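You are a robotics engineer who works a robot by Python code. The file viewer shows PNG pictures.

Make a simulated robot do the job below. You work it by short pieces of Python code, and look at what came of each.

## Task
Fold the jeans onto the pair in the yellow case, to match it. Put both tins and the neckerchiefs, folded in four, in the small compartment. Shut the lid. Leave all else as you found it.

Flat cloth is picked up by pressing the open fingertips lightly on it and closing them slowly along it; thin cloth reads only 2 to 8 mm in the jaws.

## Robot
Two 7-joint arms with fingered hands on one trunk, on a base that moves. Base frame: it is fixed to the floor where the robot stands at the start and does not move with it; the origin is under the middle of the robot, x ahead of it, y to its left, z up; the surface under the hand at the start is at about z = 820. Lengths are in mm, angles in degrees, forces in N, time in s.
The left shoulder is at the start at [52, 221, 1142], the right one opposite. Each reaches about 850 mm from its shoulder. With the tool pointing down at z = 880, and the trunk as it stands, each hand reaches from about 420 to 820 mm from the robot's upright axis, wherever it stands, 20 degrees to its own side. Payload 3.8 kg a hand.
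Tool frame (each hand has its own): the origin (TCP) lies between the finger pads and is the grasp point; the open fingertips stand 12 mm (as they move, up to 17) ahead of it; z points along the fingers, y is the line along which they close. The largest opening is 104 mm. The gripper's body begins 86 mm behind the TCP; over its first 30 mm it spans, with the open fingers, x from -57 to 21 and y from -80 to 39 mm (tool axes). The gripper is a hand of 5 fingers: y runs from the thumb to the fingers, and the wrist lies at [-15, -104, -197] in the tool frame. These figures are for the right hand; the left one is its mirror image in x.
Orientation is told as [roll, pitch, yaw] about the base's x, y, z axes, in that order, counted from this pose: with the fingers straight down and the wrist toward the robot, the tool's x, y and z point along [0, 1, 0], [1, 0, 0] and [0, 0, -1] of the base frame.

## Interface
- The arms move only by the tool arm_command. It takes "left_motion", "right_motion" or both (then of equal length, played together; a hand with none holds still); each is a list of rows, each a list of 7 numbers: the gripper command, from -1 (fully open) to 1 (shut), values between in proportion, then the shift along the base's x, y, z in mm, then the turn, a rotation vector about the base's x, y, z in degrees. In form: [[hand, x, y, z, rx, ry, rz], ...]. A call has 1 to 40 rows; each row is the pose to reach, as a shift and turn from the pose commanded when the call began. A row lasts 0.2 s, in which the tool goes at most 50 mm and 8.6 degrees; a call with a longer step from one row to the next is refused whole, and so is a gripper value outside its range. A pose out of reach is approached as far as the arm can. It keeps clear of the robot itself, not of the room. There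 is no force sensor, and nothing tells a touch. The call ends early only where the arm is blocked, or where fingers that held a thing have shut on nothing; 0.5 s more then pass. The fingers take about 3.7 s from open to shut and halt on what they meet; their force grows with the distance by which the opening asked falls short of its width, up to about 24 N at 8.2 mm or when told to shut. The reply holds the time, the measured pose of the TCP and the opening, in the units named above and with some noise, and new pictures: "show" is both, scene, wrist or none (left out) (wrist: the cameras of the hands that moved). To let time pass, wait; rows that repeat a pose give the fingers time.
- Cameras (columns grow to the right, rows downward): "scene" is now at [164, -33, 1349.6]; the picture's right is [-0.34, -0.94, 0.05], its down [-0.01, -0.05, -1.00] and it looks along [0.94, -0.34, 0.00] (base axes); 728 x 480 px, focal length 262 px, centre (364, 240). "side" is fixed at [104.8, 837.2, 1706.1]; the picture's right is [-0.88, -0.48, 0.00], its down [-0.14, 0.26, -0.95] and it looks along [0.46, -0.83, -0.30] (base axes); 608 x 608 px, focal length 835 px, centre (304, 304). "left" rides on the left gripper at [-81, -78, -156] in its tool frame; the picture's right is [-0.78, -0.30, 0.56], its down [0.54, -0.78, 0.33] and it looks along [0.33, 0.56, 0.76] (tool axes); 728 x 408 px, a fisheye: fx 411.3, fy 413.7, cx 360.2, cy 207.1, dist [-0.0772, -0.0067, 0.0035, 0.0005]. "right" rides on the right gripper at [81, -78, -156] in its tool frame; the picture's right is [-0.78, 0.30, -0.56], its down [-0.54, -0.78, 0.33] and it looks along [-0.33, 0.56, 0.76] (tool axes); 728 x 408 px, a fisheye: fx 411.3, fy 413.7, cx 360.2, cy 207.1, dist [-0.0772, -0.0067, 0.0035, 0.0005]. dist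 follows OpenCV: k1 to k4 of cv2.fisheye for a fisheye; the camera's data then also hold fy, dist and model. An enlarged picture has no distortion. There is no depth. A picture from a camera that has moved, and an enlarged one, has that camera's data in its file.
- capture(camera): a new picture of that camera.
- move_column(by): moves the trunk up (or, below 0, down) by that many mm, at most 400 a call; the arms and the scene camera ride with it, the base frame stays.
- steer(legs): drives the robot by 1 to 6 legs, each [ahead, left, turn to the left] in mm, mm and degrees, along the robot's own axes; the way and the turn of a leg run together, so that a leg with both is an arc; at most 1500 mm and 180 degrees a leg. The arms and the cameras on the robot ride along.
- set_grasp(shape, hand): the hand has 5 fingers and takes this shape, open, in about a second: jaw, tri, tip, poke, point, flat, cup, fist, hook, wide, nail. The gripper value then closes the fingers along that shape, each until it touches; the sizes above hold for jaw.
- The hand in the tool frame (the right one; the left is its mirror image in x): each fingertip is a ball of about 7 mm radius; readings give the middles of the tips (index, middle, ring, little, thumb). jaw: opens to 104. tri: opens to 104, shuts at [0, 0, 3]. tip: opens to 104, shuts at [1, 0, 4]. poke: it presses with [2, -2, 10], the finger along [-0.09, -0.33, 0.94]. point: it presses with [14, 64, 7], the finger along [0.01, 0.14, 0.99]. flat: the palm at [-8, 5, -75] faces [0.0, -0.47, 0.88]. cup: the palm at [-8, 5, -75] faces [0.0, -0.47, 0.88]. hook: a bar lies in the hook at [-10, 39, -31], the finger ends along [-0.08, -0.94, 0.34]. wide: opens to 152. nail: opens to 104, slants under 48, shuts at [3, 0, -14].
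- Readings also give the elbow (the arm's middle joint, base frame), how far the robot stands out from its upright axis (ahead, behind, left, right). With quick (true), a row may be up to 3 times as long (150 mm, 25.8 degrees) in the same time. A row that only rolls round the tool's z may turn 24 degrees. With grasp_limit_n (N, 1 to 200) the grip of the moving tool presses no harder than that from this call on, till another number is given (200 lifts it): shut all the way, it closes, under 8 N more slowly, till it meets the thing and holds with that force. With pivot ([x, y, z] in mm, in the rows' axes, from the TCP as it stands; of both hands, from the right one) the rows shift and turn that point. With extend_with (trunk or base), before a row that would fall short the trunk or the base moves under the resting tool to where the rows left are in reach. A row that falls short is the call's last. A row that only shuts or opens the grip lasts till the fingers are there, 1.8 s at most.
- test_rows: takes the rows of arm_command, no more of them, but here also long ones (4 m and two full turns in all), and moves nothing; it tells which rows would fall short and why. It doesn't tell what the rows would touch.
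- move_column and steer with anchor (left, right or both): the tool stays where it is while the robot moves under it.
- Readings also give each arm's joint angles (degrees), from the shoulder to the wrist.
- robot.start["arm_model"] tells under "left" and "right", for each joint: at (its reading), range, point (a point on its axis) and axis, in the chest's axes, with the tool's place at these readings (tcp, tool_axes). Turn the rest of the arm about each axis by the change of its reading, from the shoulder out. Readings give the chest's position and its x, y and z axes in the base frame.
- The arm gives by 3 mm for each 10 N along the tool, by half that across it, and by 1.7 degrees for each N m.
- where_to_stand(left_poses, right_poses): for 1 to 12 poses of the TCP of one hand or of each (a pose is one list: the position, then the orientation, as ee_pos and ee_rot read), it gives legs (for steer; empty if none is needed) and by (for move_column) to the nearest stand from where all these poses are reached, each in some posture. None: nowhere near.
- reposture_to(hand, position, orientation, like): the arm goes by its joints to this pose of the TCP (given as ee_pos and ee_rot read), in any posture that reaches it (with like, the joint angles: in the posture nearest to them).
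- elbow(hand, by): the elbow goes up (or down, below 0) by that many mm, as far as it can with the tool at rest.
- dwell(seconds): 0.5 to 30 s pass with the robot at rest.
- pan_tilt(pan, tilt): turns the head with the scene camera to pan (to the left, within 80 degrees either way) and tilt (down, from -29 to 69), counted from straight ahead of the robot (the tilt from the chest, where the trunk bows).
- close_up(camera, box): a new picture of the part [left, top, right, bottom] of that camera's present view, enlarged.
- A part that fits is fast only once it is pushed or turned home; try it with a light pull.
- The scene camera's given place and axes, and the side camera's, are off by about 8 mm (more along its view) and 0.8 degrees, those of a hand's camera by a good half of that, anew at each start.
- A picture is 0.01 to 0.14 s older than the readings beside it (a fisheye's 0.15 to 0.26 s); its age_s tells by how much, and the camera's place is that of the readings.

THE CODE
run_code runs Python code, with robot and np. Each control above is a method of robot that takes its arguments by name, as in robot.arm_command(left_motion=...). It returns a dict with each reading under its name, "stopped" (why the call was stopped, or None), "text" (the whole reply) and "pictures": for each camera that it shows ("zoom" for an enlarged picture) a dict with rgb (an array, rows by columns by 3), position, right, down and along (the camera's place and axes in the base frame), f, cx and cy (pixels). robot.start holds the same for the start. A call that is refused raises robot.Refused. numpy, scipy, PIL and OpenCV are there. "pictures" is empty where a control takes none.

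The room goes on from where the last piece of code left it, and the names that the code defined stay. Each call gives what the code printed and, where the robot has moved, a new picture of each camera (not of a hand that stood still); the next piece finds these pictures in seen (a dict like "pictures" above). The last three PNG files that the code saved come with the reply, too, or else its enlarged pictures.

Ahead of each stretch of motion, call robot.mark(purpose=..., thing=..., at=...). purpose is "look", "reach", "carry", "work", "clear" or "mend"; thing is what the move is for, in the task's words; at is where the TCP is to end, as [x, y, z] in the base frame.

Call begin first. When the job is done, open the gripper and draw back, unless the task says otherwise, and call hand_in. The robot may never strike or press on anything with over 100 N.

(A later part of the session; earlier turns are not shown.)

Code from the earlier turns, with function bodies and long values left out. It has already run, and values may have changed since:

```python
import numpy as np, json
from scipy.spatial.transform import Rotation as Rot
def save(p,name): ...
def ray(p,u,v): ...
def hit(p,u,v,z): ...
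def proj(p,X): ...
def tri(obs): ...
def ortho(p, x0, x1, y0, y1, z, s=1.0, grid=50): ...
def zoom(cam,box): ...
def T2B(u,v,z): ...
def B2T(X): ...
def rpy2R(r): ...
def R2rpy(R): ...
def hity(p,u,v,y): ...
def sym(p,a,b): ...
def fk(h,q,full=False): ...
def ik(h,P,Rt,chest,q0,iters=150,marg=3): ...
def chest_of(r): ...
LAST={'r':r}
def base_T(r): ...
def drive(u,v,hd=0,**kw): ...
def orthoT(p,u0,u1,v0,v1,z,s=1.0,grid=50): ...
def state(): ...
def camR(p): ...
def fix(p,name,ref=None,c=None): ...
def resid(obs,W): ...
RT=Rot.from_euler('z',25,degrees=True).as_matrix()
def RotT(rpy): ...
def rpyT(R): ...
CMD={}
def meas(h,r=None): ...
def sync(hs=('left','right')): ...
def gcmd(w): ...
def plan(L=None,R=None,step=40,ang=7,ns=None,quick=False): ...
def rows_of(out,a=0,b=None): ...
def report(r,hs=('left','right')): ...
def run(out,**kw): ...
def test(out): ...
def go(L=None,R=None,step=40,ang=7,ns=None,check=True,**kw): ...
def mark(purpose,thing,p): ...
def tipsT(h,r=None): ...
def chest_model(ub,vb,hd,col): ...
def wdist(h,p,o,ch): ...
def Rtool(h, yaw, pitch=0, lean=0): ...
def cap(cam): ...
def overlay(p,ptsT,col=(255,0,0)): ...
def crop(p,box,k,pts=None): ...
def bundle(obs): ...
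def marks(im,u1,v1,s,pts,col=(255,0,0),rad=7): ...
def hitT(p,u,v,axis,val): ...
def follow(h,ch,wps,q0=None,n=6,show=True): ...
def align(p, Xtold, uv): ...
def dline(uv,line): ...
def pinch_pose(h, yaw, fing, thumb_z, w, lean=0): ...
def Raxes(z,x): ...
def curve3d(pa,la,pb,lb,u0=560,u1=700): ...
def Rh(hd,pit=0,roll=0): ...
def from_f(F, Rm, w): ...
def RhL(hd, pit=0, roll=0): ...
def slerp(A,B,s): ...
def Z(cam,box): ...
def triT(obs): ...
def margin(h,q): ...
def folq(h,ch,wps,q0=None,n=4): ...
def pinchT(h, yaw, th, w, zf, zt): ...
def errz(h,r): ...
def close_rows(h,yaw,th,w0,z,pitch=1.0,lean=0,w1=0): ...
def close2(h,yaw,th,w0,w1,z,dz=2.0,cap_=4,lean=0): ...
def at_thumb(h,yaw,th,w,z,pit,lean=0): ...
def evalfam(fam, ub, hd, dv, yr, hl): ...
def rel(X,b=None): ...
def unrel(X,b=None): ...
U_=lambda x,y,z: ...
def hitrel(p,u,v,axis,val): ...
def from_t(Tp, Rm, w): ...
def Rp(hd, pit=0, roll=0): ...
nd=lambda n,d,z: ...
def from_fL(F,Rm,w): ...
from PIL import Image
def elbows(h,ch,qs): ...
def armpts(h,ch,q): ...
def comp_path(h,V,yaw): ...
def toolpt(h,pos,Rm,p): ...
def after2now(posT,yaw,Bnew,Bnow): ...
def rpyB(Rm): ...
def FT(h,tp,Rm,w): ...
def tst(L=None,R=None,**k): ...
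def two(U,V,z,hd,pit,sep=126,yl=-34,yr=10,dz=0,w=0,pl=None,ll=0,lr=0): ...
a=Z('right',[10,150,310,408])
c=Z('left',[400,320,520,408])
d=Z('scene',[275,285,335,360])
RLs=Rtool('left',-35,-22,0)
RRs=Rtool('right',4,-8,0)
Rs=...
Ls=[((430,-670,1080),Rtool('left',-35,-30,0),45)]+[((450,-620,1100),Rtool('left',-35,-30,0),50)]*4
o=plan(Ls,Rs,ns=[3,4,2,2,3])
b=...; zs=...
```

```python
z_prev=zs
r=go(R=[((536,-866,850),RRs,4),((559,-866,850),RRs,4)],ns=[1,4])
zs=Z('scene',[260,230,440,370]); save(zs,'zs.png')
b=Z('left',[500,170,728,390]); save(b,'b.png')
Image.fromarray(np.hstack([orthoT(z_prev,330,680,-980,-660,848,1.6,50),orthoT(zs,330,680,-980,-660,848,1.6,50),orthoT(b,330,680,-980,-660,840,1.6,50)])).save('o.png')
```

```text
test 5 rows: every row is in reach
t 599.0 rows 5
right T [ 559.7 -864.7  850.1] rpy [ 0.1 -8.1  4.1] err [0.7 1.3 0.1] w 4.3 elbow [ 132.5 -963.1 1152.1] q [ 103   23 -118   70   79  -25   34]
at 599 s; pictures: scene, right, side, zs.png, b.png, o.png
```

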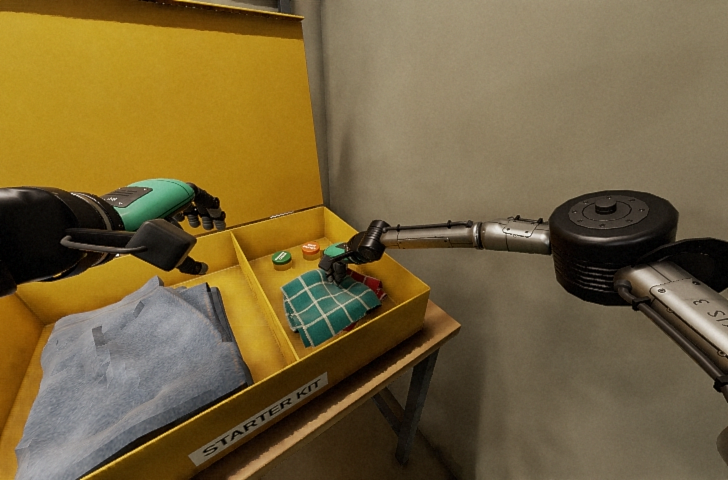

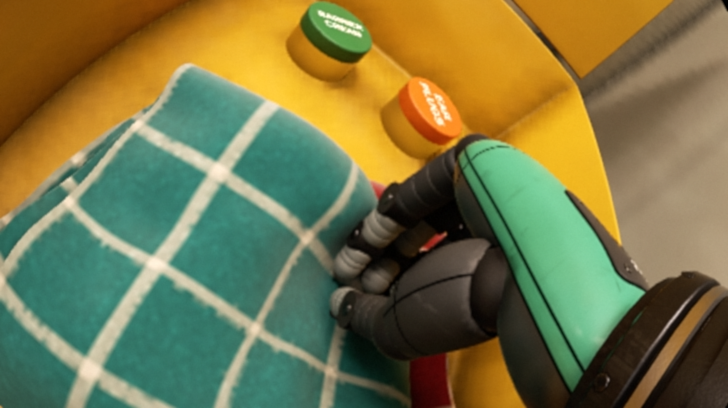

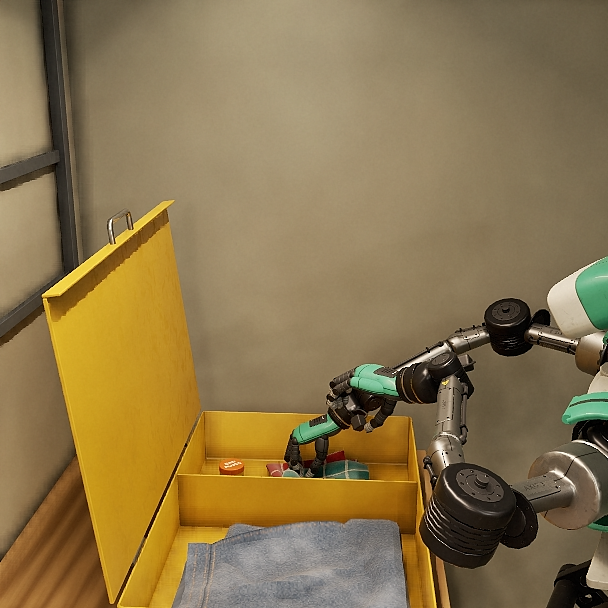

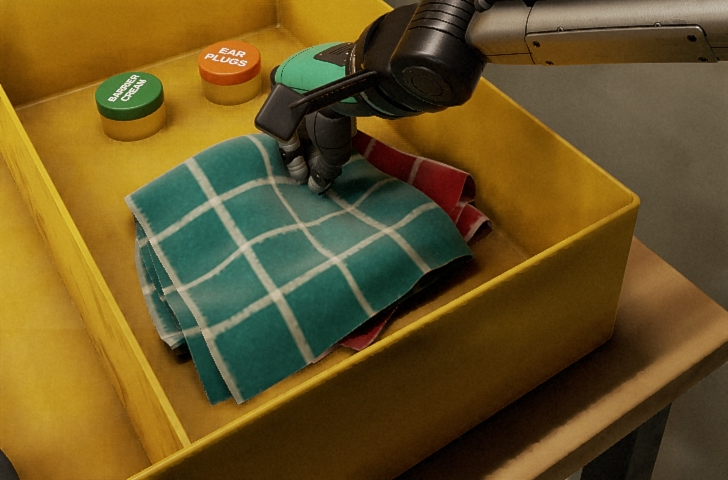

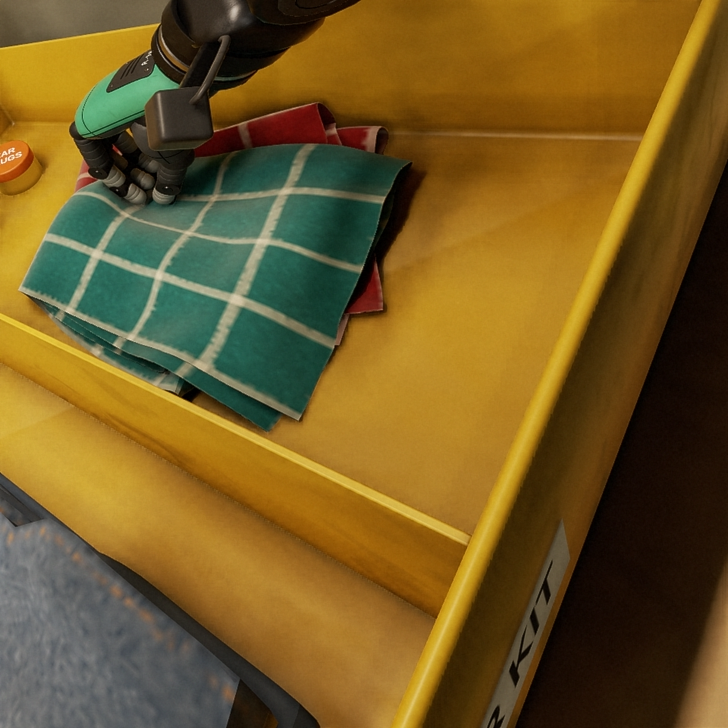

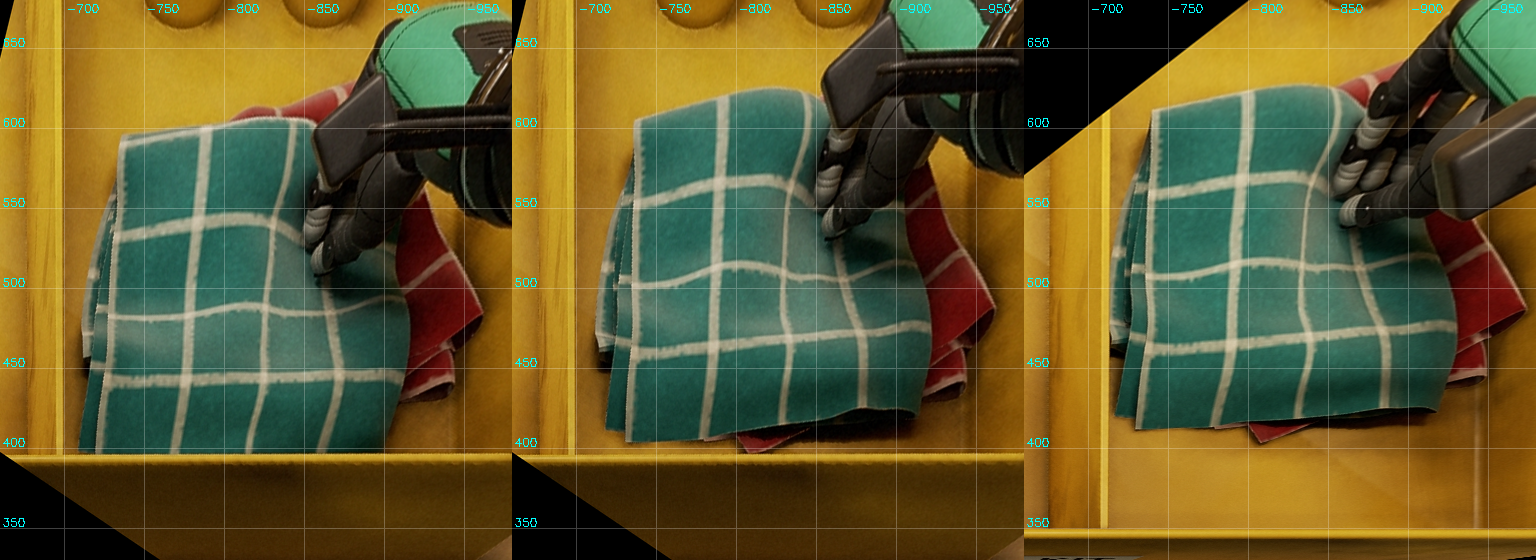

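```python
BS=base_T(state()); print(BS, U_(490,330,1050),U_(570,-70,1030))
mark('clear','green neckerchief',(450,-845,1030))
r=go(L=[((440,-590,1095),Rtool('left',-35,-30,0),55),((410,-520,1080),Rtool('left',-35,-28,0),60),(tuple(U_(520,330,1060)),Rtool('left',-35,-25,0),70)],
     R=[((557,-866,885),RRs,8),((520,-858,980),Rtool('right',0,-15,0),30),((455,-845,1040),Rtool('right',-8,-25,0),50)],step=35)
zs=Z('scene',[260,230,440,370]); save(zs,'zs.png')
```

```text
[ -40.4 -544.2  -24.4] (np.float64(542.1772826837348), np.float64(-446.1187980934409), np.float64(1050.0)) (np.float64(449.79020361841225), np.float64(-843.4406168018751), np.float64(1030.0))
test 11 rows: left hand would fall short: row 1, 2, 3, 4, 5, 6, 7, 8, 9 (row 1: joint 4 at its end (1 is at the shoulder); short by 6.0 mm and 0.0 degrees; another posture of the arm reaches the last pose; with extend_with the robot looks for a place from which the rows are in reach)
Traceback (most recent call last):
  File "code258", line 3, in <module>
    r=go(L=[((440,-590,1095),Rtool('left',-35,-30,0),55),((410,-520,1080),Rtool('left',-35,-28,0),60),(tuple(U_(520,330,1060)),Rtool('left',-35,-25,0),70)],
  File "code21", line 74, in go
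    if check and not test(out): raise RuntimeError('not in reach')
                                ^^^^^^^^^^^^^^^^^^^^^^^^^^^^^^^^^^
RuntimeError: not in reach
at 599 s; pictures: scene, side
```

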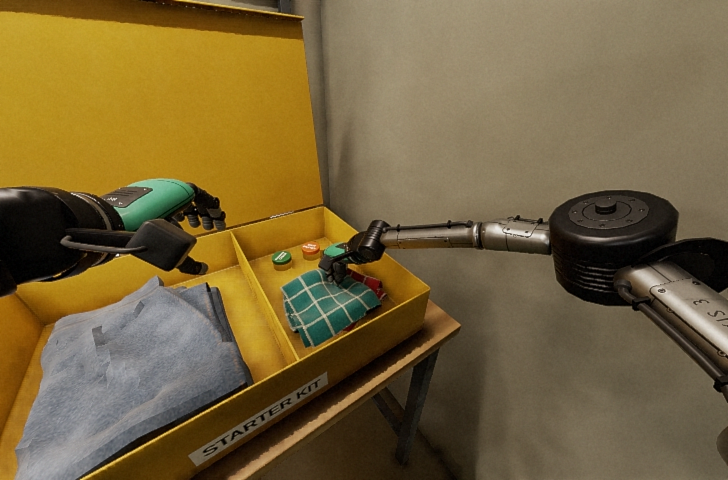

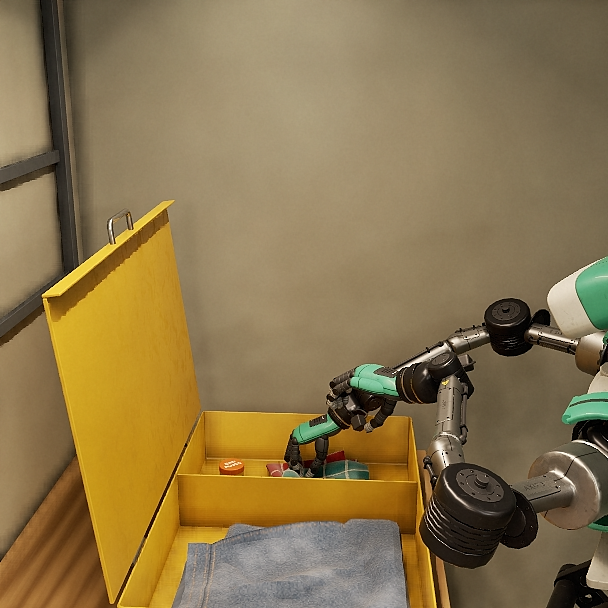

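```python
r=go(L=[((480,-605,1092),Rtool('left',-35,-28,0),55),((540,-560,1075),Rtool('left',-35,-24,0),60),(tuple(U_(560,300,1050)),Rtool('left',-35,-20,0),70)],
     R=[((557,-866,885),RRs,8),((520,-858,980),Rtool('right',0,-15,0),30),((455,-845,1040),Rtool('right',-8,-25,0),50)],step=35)
zs=Z('scene',[260,230,440,370]); save(zs,'zs.png')
zg=zs
```

```text
test 8 rows: every row is in reach
t 601.3 rows 8
left T [ 593.3 -501.1 1049.4] rpy [ -0.2 -19.9 -35.1] err [-0.2  1.3 -0.6] w 69.8 elbow [ 273.7 -129.7 1153.9] q [111  83 -93 117  68 -46  34]
right T [ 456.3 -844.4 1040.3] rpy [ -0.1 -25.2  -8.1] err [1.3 0.6 0.3] w 48.4 elbow [   15.9 -1028.   1228.1] q [ 125   47 -113  118   42  -50   80]
at 601 s; pictures: scene, right, left, side, zs.png
```

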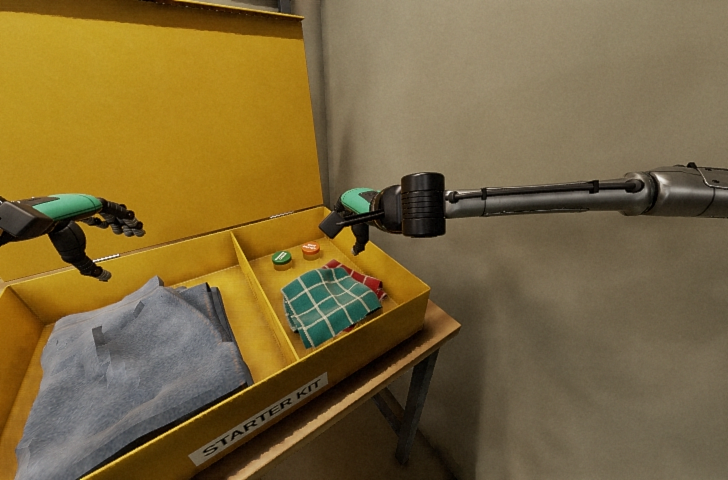

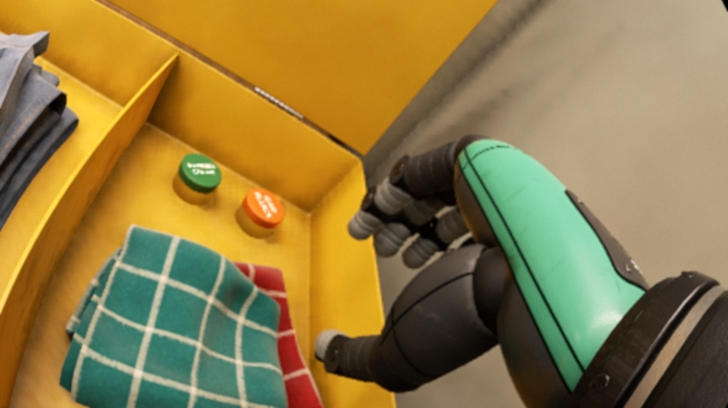

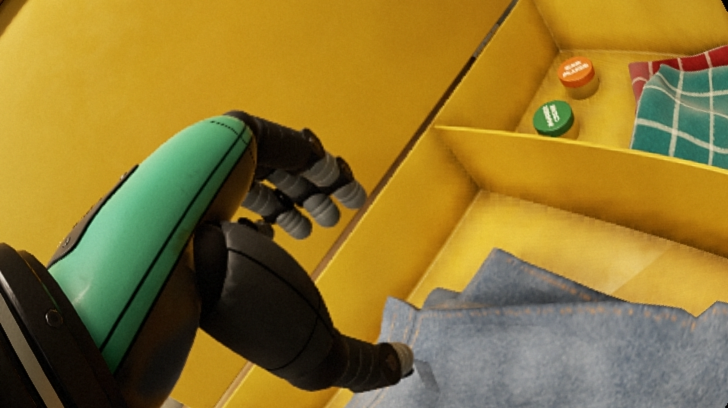

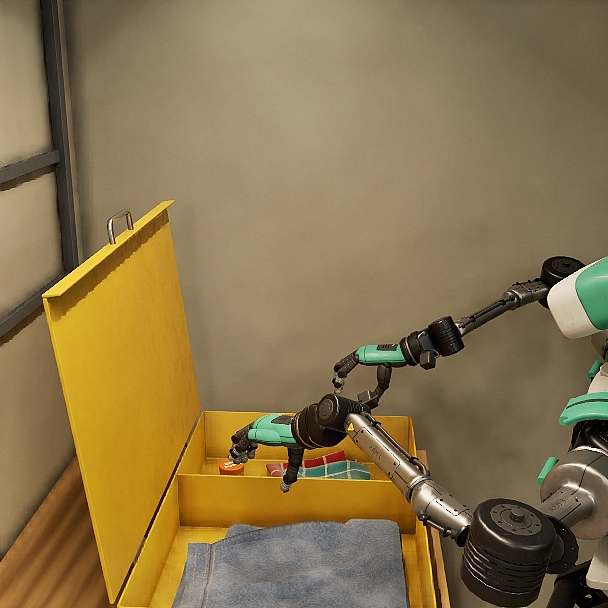

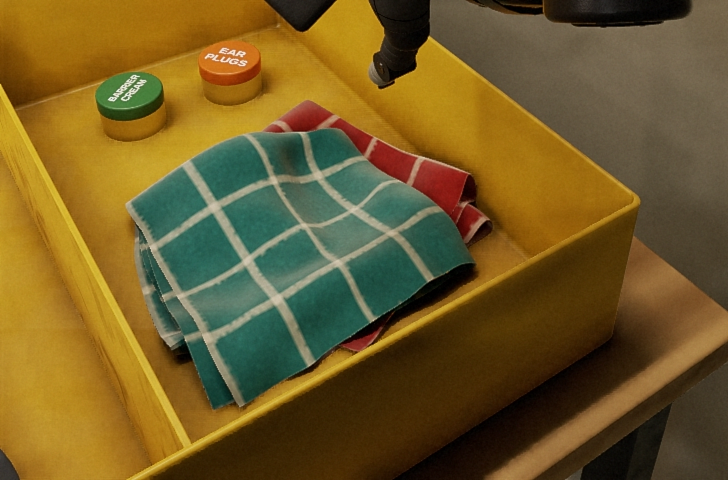

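```python
mark('reach','black neckerchief',(570,1100,1050))
r=drive(35,745,5); sync(); report(r); BS=base_T(r)
r=robot.pan_tilt(pan=8,tilt=26); LAST['r']=r
p=cap('scene'); c=proj(p,T2B(880,975,830))[0]; print(c)
zs=Z('scene',[int(c[0]-75),int(c[1]-50),int(c[0]+75),int(c[1]+50)]); save(zs,'zs.png')
Image.fromarray(orthoT(zs,700,1060,820,1140,822,2.2,50)).save('o.png')
```

```text
base T [ 20.4 724.2   5.9] stopped None
left T [ 544.5 1084.7 1049.9] rpy [ -0.2 -19.9  -4.3] err [0. 0. 0.] w 69.8 elbow [  79.7 1240.5 1154. ] q [111  83 -93 117  68 -46  34]
right T [ 602.8  719.7 1039.7] rpy [ -0.1 -25.1  22.8] err [0. 0. 0.] w 48.4 elbow [ 318.3  336.8 1228.1] q [ 125   47 -113  118   42  -50   80]
[352.7 230.7]
at 610 s; pictures: scene, right, left, side, zs.png, o.png
```

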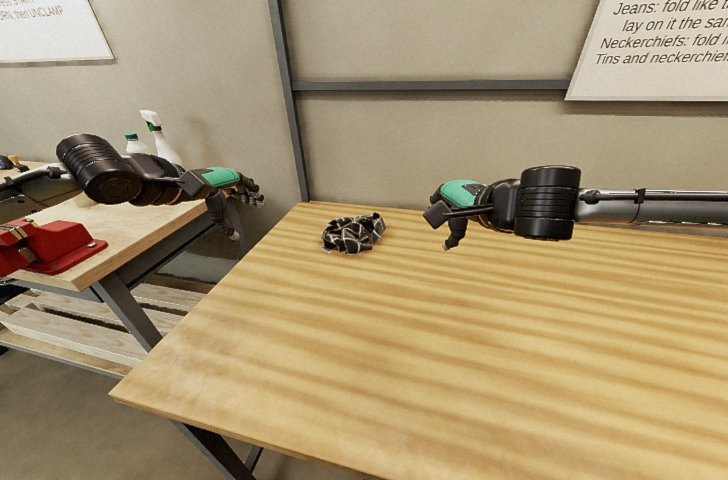

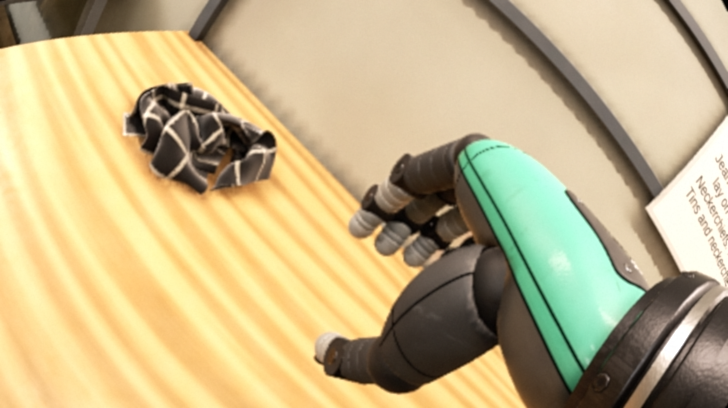

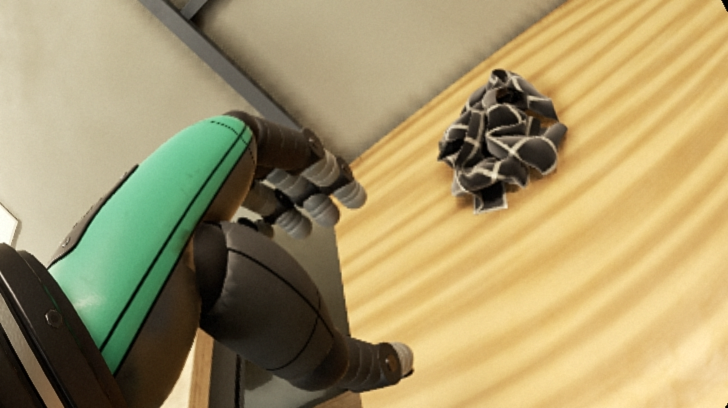

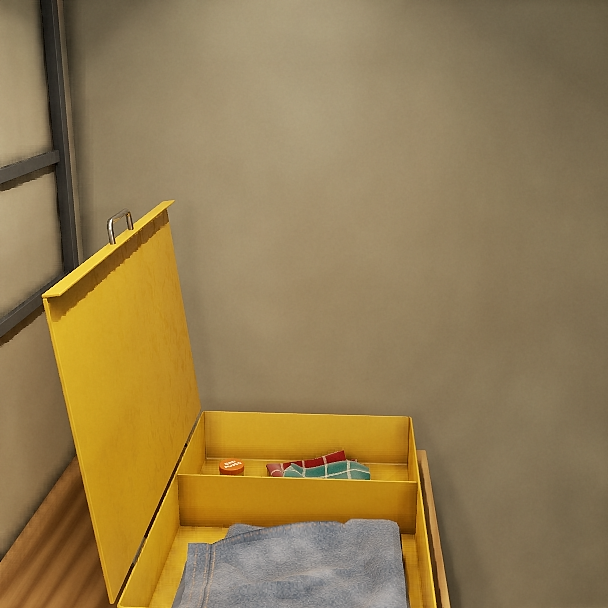

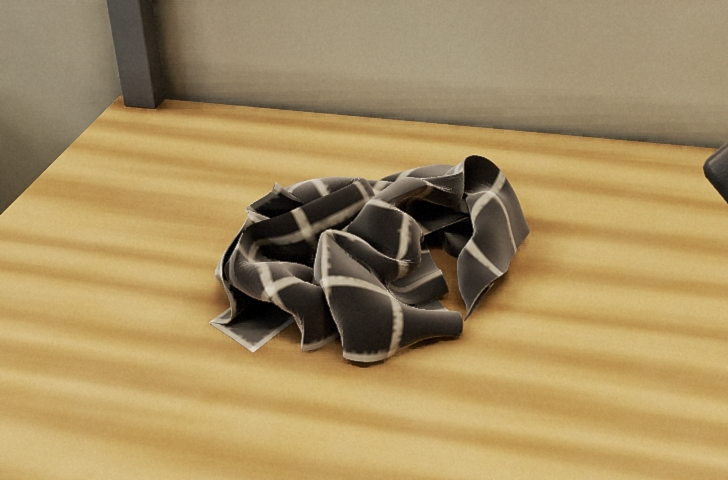

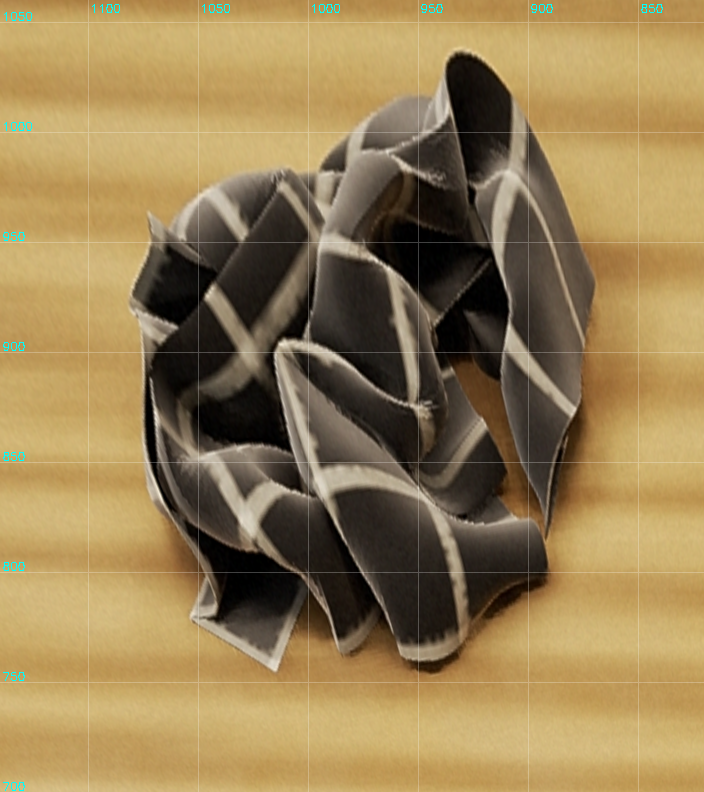

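```python
zl=Z('left',[420,60,590,230]); zr=Z('right',[110,60,290,220])
def br(im,g=0.6): return (255*(im/255.)**g).astype(np.uint8)
Image.fromarray(br(zl['rgb'],0.75)).save('zl.png'); Image.fromarray(br(zr['rgb'],0.85)).save('zr.png')
zs=Z('scene',[315,205,393,260]); Image.fromarray(br(zs['rgb'],0.75)).save('zs.png')
```

```text
at 610 s; pictures: zl.png, zr.png, zs.png
```

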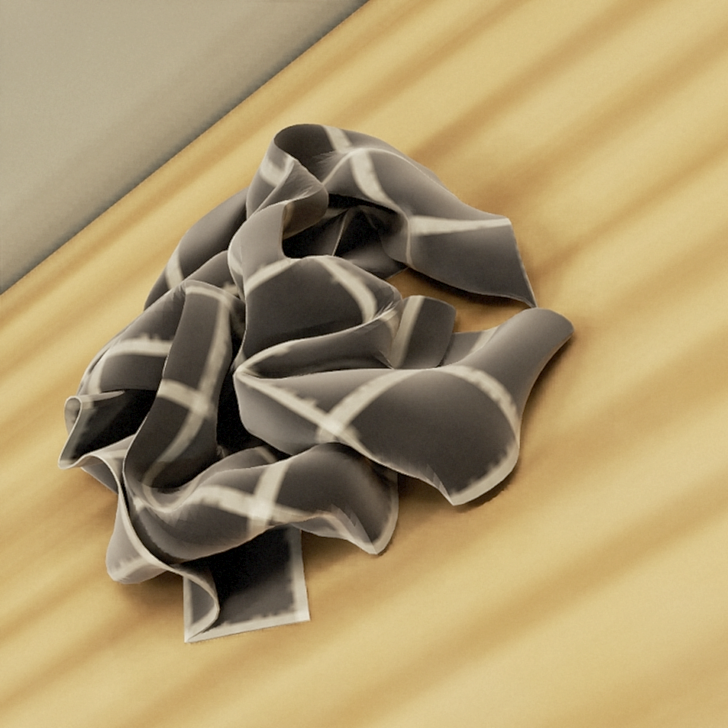

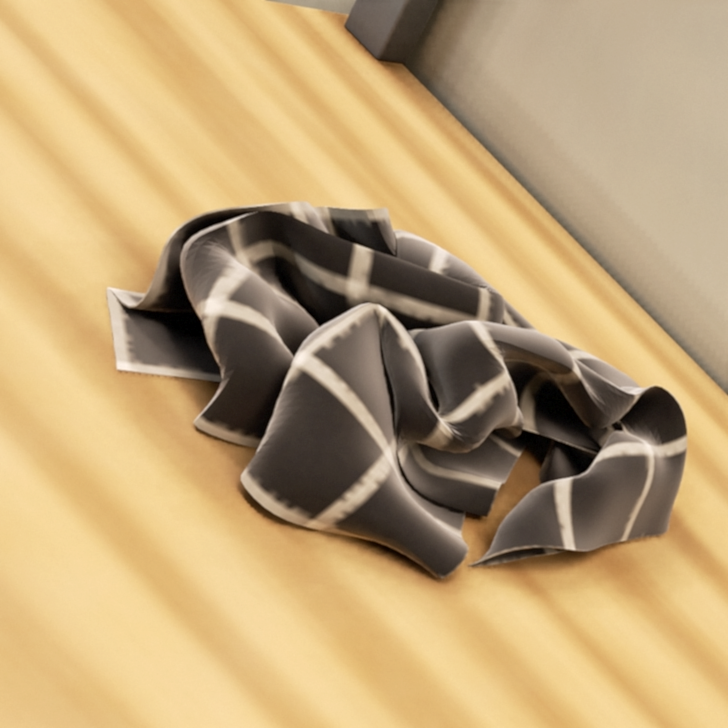

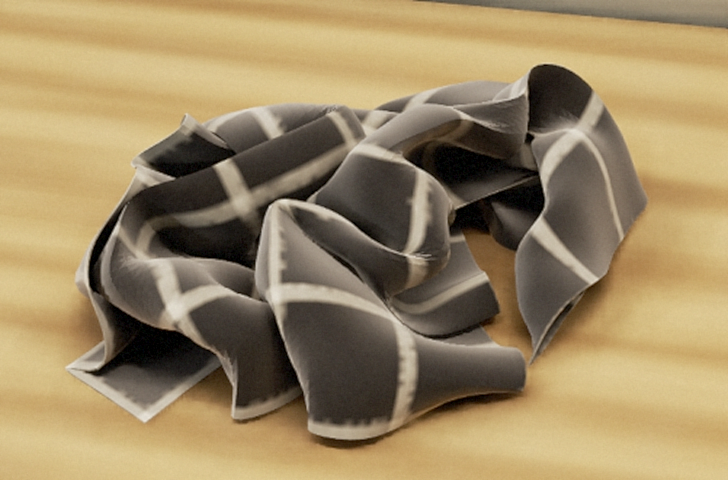

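```python
for n,a,b,c in [('tipB',(535,305),(472,566),(531,363)),('line edge',(510,222),(568,549),(597,280)),('line ridge',(413,226),(562,483),(537,226)),('cross2',(358,157),(650,450),(574,135)),('A',(310,620),(117,370),(146,421)),('Afold',(186,642),(108,290),(66,368)),('near roll',(572,328),(447,578),(524,388)),('near roll2',(535,310),(467,550),(523,352))]:
    print(n,triT([(zl,*a),(zr,*b),(zs,*c)]))
print('inner edge',hitT(zl,470,292,2,821),hitT(zl,410,267,2,821))
print('outer edge',hitT(zr,620,541,2,821),hitT(zr,668,533,2,821))
print('inner flap',hitT(zs,498,312,2,822),hitT(zs,485,272,2,830),hitT(zs,517,250,2,822))
```

```text
tipB (array([816.2, 891. , 825.3]), array([1.4, 1.4, 2.7]))
line edge (array([851.5, 875.3, 837.7]), array([1.2, 2.1, 1.1]))
line ridge (array([866.6, 900. , 849.2]), array([0.4, 1.3, 1.7]))
cross2 (array([912.3, 894.3, 862.4]), array([1.6, 3.3, 1.9]))
A (array([ 755.9, 1014.5,  822.3]), array([1.5, 2.2, 0.6]))
Afold (array([ 781.1, 1053.5,  821.6]), array([1.1, 2. , 1. ]))
near roll (array([799. , 889.9, 825.4]), array([1.3, 2.7, 1.5]))
near roll2 (array([810.4, 893.7, 832.2]), array([1.7, 3. , 1.5]))
inner edge [851.2 897.5 821. ] [886.6 902.6 821. ]
outer edge [909.4 877.1 821. ] [943.4 870.6 821. ]
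inner flap [845.1 910.1 822. ] [858.3 918.  830. ] [887.4 912.3 822. ]
at 610 s; pictures: none, as the robot has not moved
```

```python
def Rtent(lean,yaw=0):
    a=np.radians(lean); Rz=Rot.from_euler('z',yaw,degrees=True).as_matrix()
    return Raxes(Rz@np.array([np.sin(a),0,-np.cos(a)]),Rz@np.array([np.cos(a),0,np.sin(a)]))
Rt_=Rtent(38)
print(RT.T@Rt_)
print(toolpt('left',(857,897,835),Rt_,(81,-78,-156)),toolpt('left',(857,897,835),Rt_,(-15,-104,-197)),toolpt('left',(857,897,835),Rt_,(-43,10,-12)))
q0=state()['left_joint angles']
for B in [(60,790,-25),(80,780,-20),(40,790,-30),(90,760,-10),(20,780,-35),(50,740,-30),(0,780,-45)]:
    ch=chest_model(*B,0)
    a=folq('left',ch,[(tuple(unrel((560,300,1050),B)),Rtool('left',B[2]-10,-20,0)),((800,900,940),Rt_),((857,897,835),Rt_)],q0)
    print(B,'%.1f %.0f'%a[:2],a[2][-1],armpts('left',ch,a[2][-1])[3], np.round(unrel((560,300,1050),B)))
```

```text
[[ 0.8  0.   0.6]
 [ 0.  -1.  -0. ]
 [ 0.6  0.  -0.8]]
[697.1 975.  908.1] [ 747.5 1001.   999.5] [883.5 887.  870.9]
(60, 790, -25) 0.1 26 [  83   59  -92   60  131  -31 -104] [ 453.1 1110.1 1094.6] [ 694.  825. 1050.]
(80, 780, -20) 0.1 26 [  83   55  -91   62  127  -31 -102] [ 453.9 1115.8 1090.8] [ 709.  870. 1050.]
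(40, 790, -30) 0.1 26 [  84   64  -95   58  137  -32 -109] [ 449.3 1097.3 1101.3] [ 675.  770. 1050.]
(90, 760, -10) 0.2 26 [  82   40  -86   50  124  -37 -106] [ 437.9 1090.9 1075.7] [ 694.  958. 1050.]
(20, 780, -35) 0.1 16 [  86   69 -100   54  148  -33 -117] [ 444.3 1073.  1108.9] [ 651.  705. 1050.]
(50, 740, -30) 0.1 17 [  87   70 -100   59  147  -33 -118] [ 444.8 1072.8 1112. ] [ 685.  720. 1050.]
(0, 780, -45) 0.1 3 [  90   81 -110   53  161  -35 -126] [ 444.  1050.5 1121.5] [ 608.  596. 1050.]
at 610 s; pictures: none, as the robot has not moved
```

```python
mark('reach','black neckerchief',(857,897,835))
r=drive(52,782,-27); sync(); report(r); BS=base_T(r)
Lq=[((770,870,990),slerp(CMD['left'][1],Rt_,0.6),45),((825,893,905),Rt_,36),((838,894,868),Rt_,34)]
r=go(L=Lq,step=35,ang=7)
r=robot.pan_tilt(pan=30,tilt=26); LAST['r']=r
p=cap('scene'); c=proj(p,T2B(850,900,840))[0]; print(c)
zs=Z('scene',[int(c[0]-45),int(c[1]-35),int(c[0]+45),int(c[1]+25)]); Image.fromarray(br(zs['rgb'],0.75)).save('zs.png')
zl=Z('left',[290,170,530,408]); Image.fromarray(br(zl['rgb'],0.75)).save('zl.png')
print(tipsT('left'))
```

```text
base T [ 51.5 783.1 -26.9] stopped None
left T [ 687.9  801.  1050.6] rpy [ -0.1 -20.  -37.2] err [0. 0. 0.] w 69.8 elbow [ 383.2 1184.  1154.1] q [111  83 -93 117  68 -46  34]
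right T [ 538.5  463.3 1040. ] rpy [ -0.1 -25.1 -10.1] err [0. 0. 0.] w 48.4 elbow [  93.   296.5 1227.9] q [ 125   47 -113  118   42  -50   80]
test 12 rows: every row is in reach
t 615.4 rows 12
left T [838.1 894.5 867.6] rpy [ 37.8   0.  -89.9] err [ 0.1  0.5 -0.4] w 35.0 elbow [ 435.8 1126.4 1113. ] q [ 88  68 -94  70 124 -32 -96]
[339.1 248.9]
[[836.3 870.6 861. ]
 [849.4 870.9 871.8]
 [859.3 870.2 884.3]
 [864.  868.4 902.3]
 [839.6 920.3 865.9]]
at 617 s; pictures: scene, right, left, side, zs.png, zl.png
```

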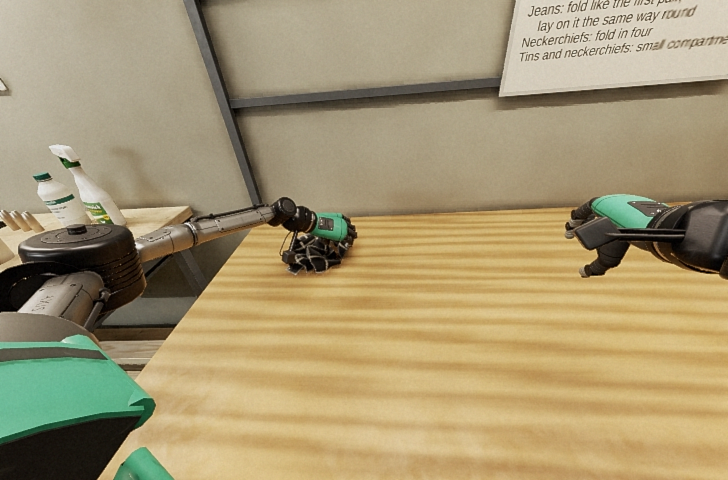

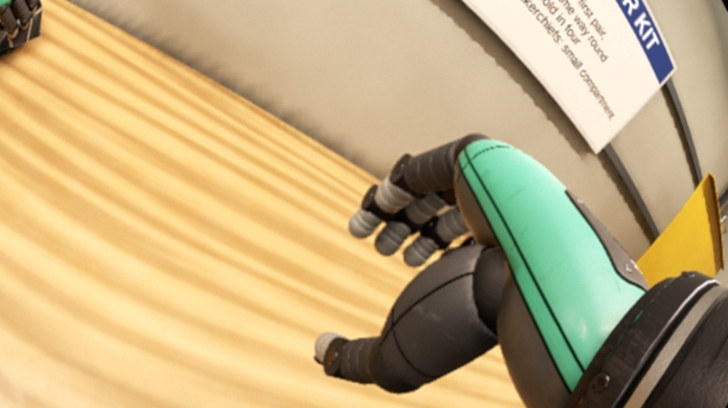

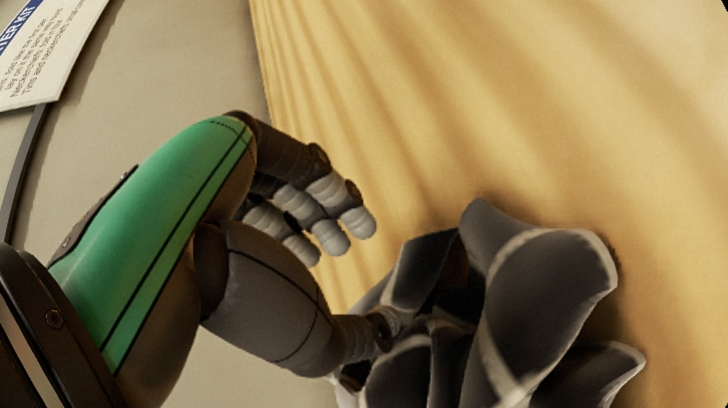

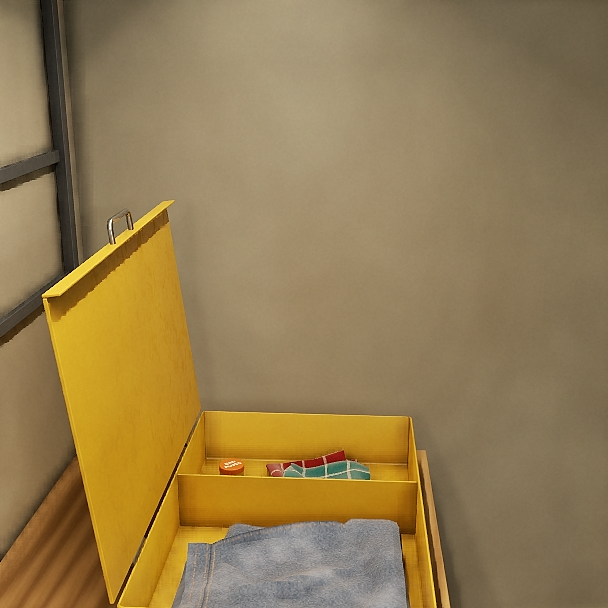

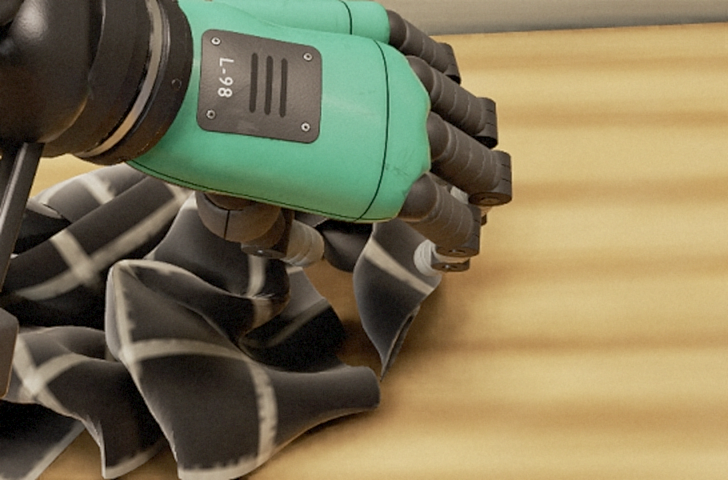

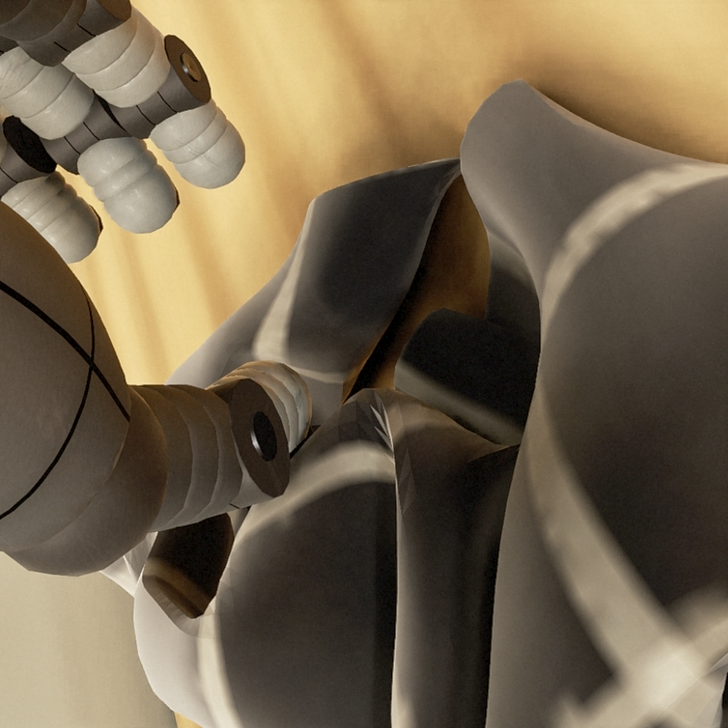

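```python
print('tip',triT([(zl,460,161),(zs,381,380)]))
print('outer',triT([(zl,313,200),(zs,431,291)]))
print('cross',triT([(zl,266,366),(zs,368,250)]))
print('thumb',triT([(zl,283,398),(zs,308,246)]),'index',triT([(zl,212,153),(zs,430,260)]))
print('inner line end',hitT(zl,346,380,2,822),hitT(zl,346,380,2,830),hitT(zl,346,380,1,900))
print('inner edge mid',hitT(zl,415,265,2,822),hitT(zl,415,265,1,898))
print('flap corner',triT([(zl,430,313),(zs,346,335)]),triT([(zl,396,365),(zs,328,303)]))
print('lobe',triT([(zl,365,392),(zs,290,290)]))
```

```text
tip (array([815.6, 891.6, 823.3]), array([1.4, 1.4]))
outer (array([851.9, 875.2, 834.7]), array([0.8, 0.8]))
cross (array([868.9, 901. , 846.3]), array([1.7, 1.7]))
thumb (array([845.9, 918. , 860.5]), array([1.9, 1.9])) index (array([837.1, 871.2, 860. ]), array([0.2, 0.2]))
inner line end [886.6 901.  822. ] [872.7 906.1 830. ] [889.3 900.  820.5]
inner edge mid [845.  896.2 822. ] [841.4 898.  824.7]
flap corner (array([840.7, 908.2, 825.5]), array([0.9, 0.9])) (array([847.2, 914.7, 834.4]), array([0.6, 0.6]))
lobe (array([831.3, 924.3, 852.2]), array([0.7, 0.7]))
at 617 s; pictures: none, as the robot has not moved
```

```python
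mark('reach','black neckerchief',(853,896,836))
Lq=[FT('left',(846,909,850),Rt_,32),FT('left',(855,908,834),Rt_,32),FT('left',(855,904,834),Rt_,0),FT('left',(855,904,834),Rt_,0)]
r=go(L=Lq,ns=[2,2,6,2],grasp_limit_n=14)
print(r['left_fingertips'])
zs=Z('scene',[int(c[0]-45),int(c[1]-35),int(c[0]+45),int(c[1]+25)]); Image.fromarray(br(zs['rgb'],0.75)).save('zs.png')
zl=Z('left',[250,150,490,390]); Image.fromarray(br(zl['rgb'],0.75)).save('zl.png')
```

```text
test 12 rows: every row is in reach
t 619.8 rows 12
left T [853.6 896.9 836.3] rpy [ 37.7  -0.1 -89.8] err [0.3 0.6 0.1] w 9.9 elbow [ 446.7 1106.9 1093.1] q [  81   63  -89   61  130  -32 -104]
[[-5.6, 9.6, 3.0], [11.3, 11.8, 2.7], [27.8, 8.4, 0.1], [43.2, 11.8, -12.2], [-1.4, -6.1, 1.0]]
at 620 s; pictures: scene, left, side, zs.png, zl.png
```

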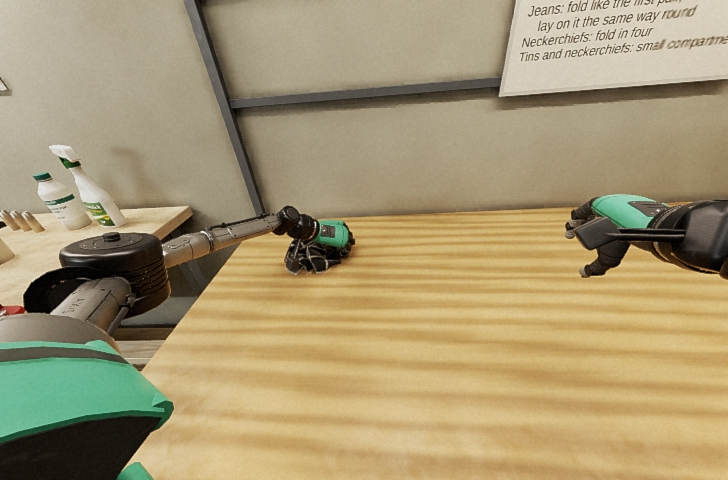

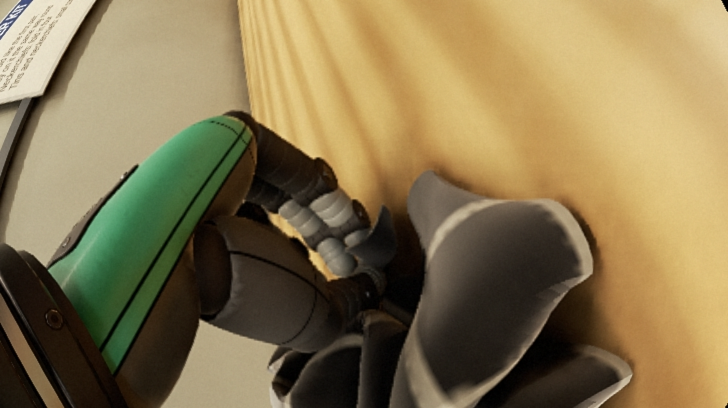

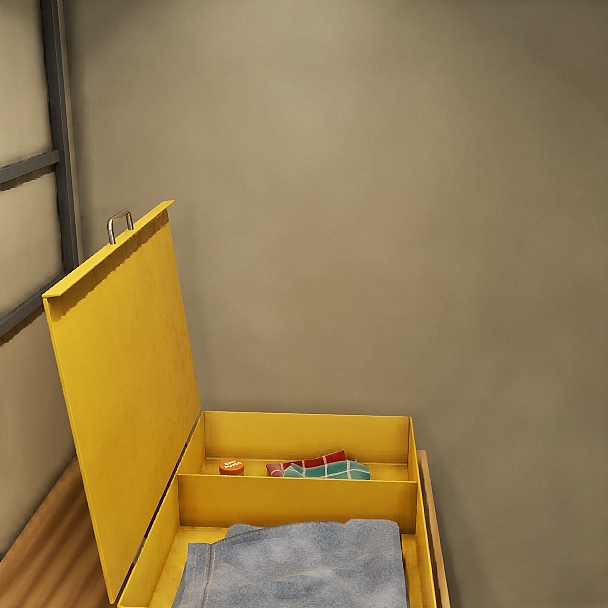

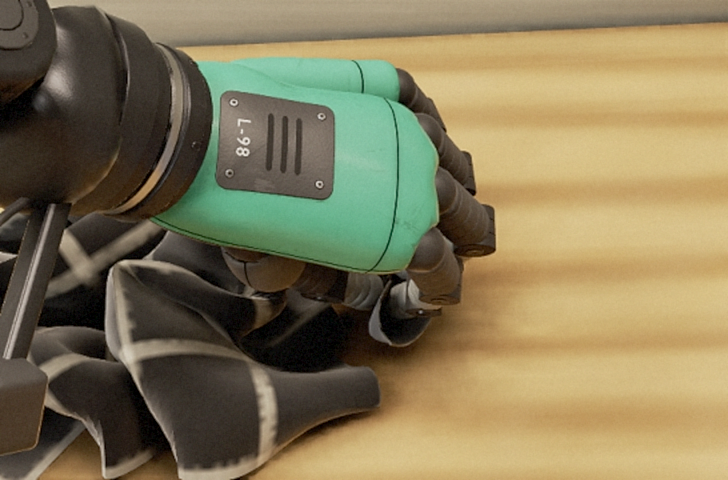

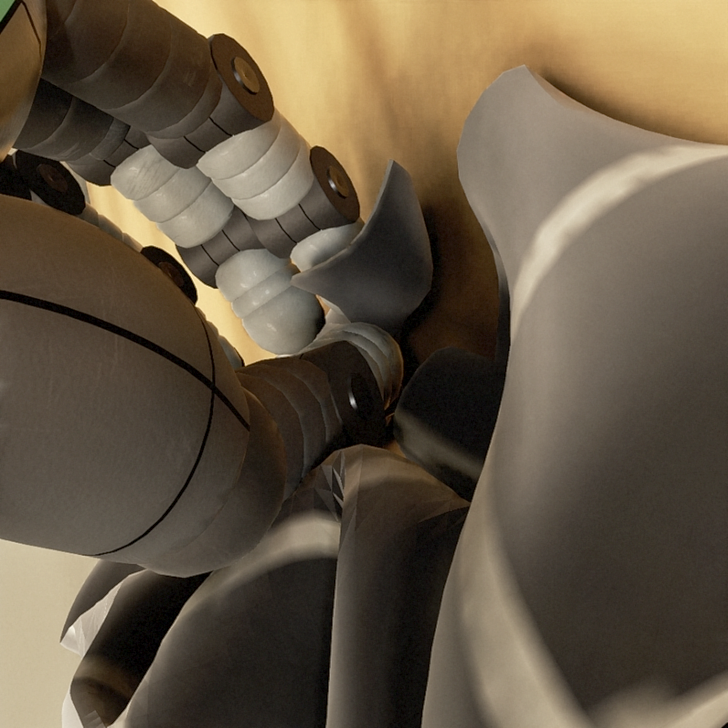

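```python
r=state(); ch=chest_of(r); q0=r['left_joint angles']; print(r['left_width'],r['left_fingertips'])
BS=base_T(r)
print(RT.T@RhL(-60,0,0)); print(RT.T@RhL(-60,20,0)); print(RT.T@RhL(-60,0,30))
for hd in (-30,-50,-70,-90):
  for name,Rf in (('hs',RhL(hd,0,0)),('p75',Rtool('left',hd,-75,0)),('mid',slerp(RhL(hd,0,0),Rtool('left',hd,-75,0),0.5))):
    wps=[((830,890,950),Rt_),((720,830,1150),Rtool('left',-60,-45,0)),(tuple(U_(540,90,1330)),slerp(Rtool('left',-60,-60,0),Rf,0.5)),(tuple(U_(520,50,1430)),Rf)]
    a=folq('left',ch,wps,q0)
    print(hd,name,'%.1f %.0f'%a[:2],a[2][-1],armpts('left',ch,a[2][-1])[3])
```

```text
9.9 [[-5.6, 9.6, 3.0], [11.3, 11.8, 2.7], [27.8, 8.4, 0.1], [43.2, 11.8, -12.2], [-1.4, -6.1, 1.0]]
[[ 0.   0.9  0.5]
 [ 0.   0.5 -0.9]
 [-1.   0.   0. ]]
[[-0.2  0.9  0.5]
 [ 0.3  0.5 -0.8]
 [-0.9  0.  -0.3]]
[[ 0.4  0.8  0.5]
 [ 0.3  0.4 -0.9]
 [-0.9  0.5  0. ]]
-30 hs 16.5 3 [ 147   17  -91   94   44 -112  169] [ 394.9  921.3 1355.5]
-30 p75 0.2 17 [124  38 -71 117  16 -79  73] [ 465.   998.7 1255.4]
-30 mid 0.2 9 [ 119   24  -68  110    3 -106  110] [ 469.7  924.8 1247.9]
-50 hs 0.2 6 [ 118   23  -59  108   22 -109  150] [ 469.5  921.6 1247.6]
-50 p75 0.2 20 [118  50 -66 118  25 -51  74] [ 463.  1054.1 1221.1]
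-50 mid 0.2 16 [115  37 -63 118  14 -84 115] [ 477.9  988.9 1223.8]
-70 hs 0.2 18 [118  39 -59 114  39 -84 150] [ 472.1 1002.3 1235.6]
-70 p75 0.2 24 [116  56 -67 112  43 -20  63] [ 455.5 1080.8 1207.1]
-70 mid 0.2 20 [111  49 -60 119  26 -55 115] [ 470.9 1047.1 1200.3]
-90 hs 0.2 23 [121  51 -65 112  59 -55 140] [ 457.3 1061.1 1230.1]
-90 p75 0.3 24 [102  50 -53  98 133 -20 -28] [ 474.6 1050.8 1170.5]
-90 mid 0.2 24 [111  56 -64 111  47 -25 104] [ 459.5 1079.2 1193. ]
at 620 s; pictures: none, as the robot has not moved
```

```python
Rf=slerp(RhL(-60,0,0),Rtool('left',-60,-75,0),0.5)
mark('carry','black neckerchief',tuple(U_(520,50,1430)))
wps=[((845,895,880),Rt_,0),((830,890,980),slerp(Rt_,Rtool('left',-60,-45,0),0.3),0),((740,840,1160),Rtool('left',-60,-45,0),0),(tuple(U_(560,100,1330)),slerp(Rtool('left',-60,-60,0),Rf,0.5),0),(tuple(U_(520,50,1430)),Rf,0)]
r=go(L=wps,step=32,ang=6)
print(r['left_fingertips'])
r=robot.pan_tilt(pan=5,tilt=14); LAST['r']=r
p=cap('scene'); Image.fromarray(br(p['rgb'],0.75)).save('s.png')
```

```text
test 28 rows: every row is in reach
t 625.9 rows 28
left T [ 537.9  593.8 1429.2] rpy [-79.7 -44.3  19.5] err [-0.2  0.5 -0.8] w 6.8 elbow [ 476.7 1022.3 1209. ] q [111  44 -60 120  19 -70 115]
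[[-5.6, 9.6, 3.0], [11.2, 9.7, 2.9], [27.9, 5.9, 0.0], [43.3, 7.8, -12.3], [-0.1, -5.0, 0.7]]
at 628 s; pictures: scene, left, side, s.png
```

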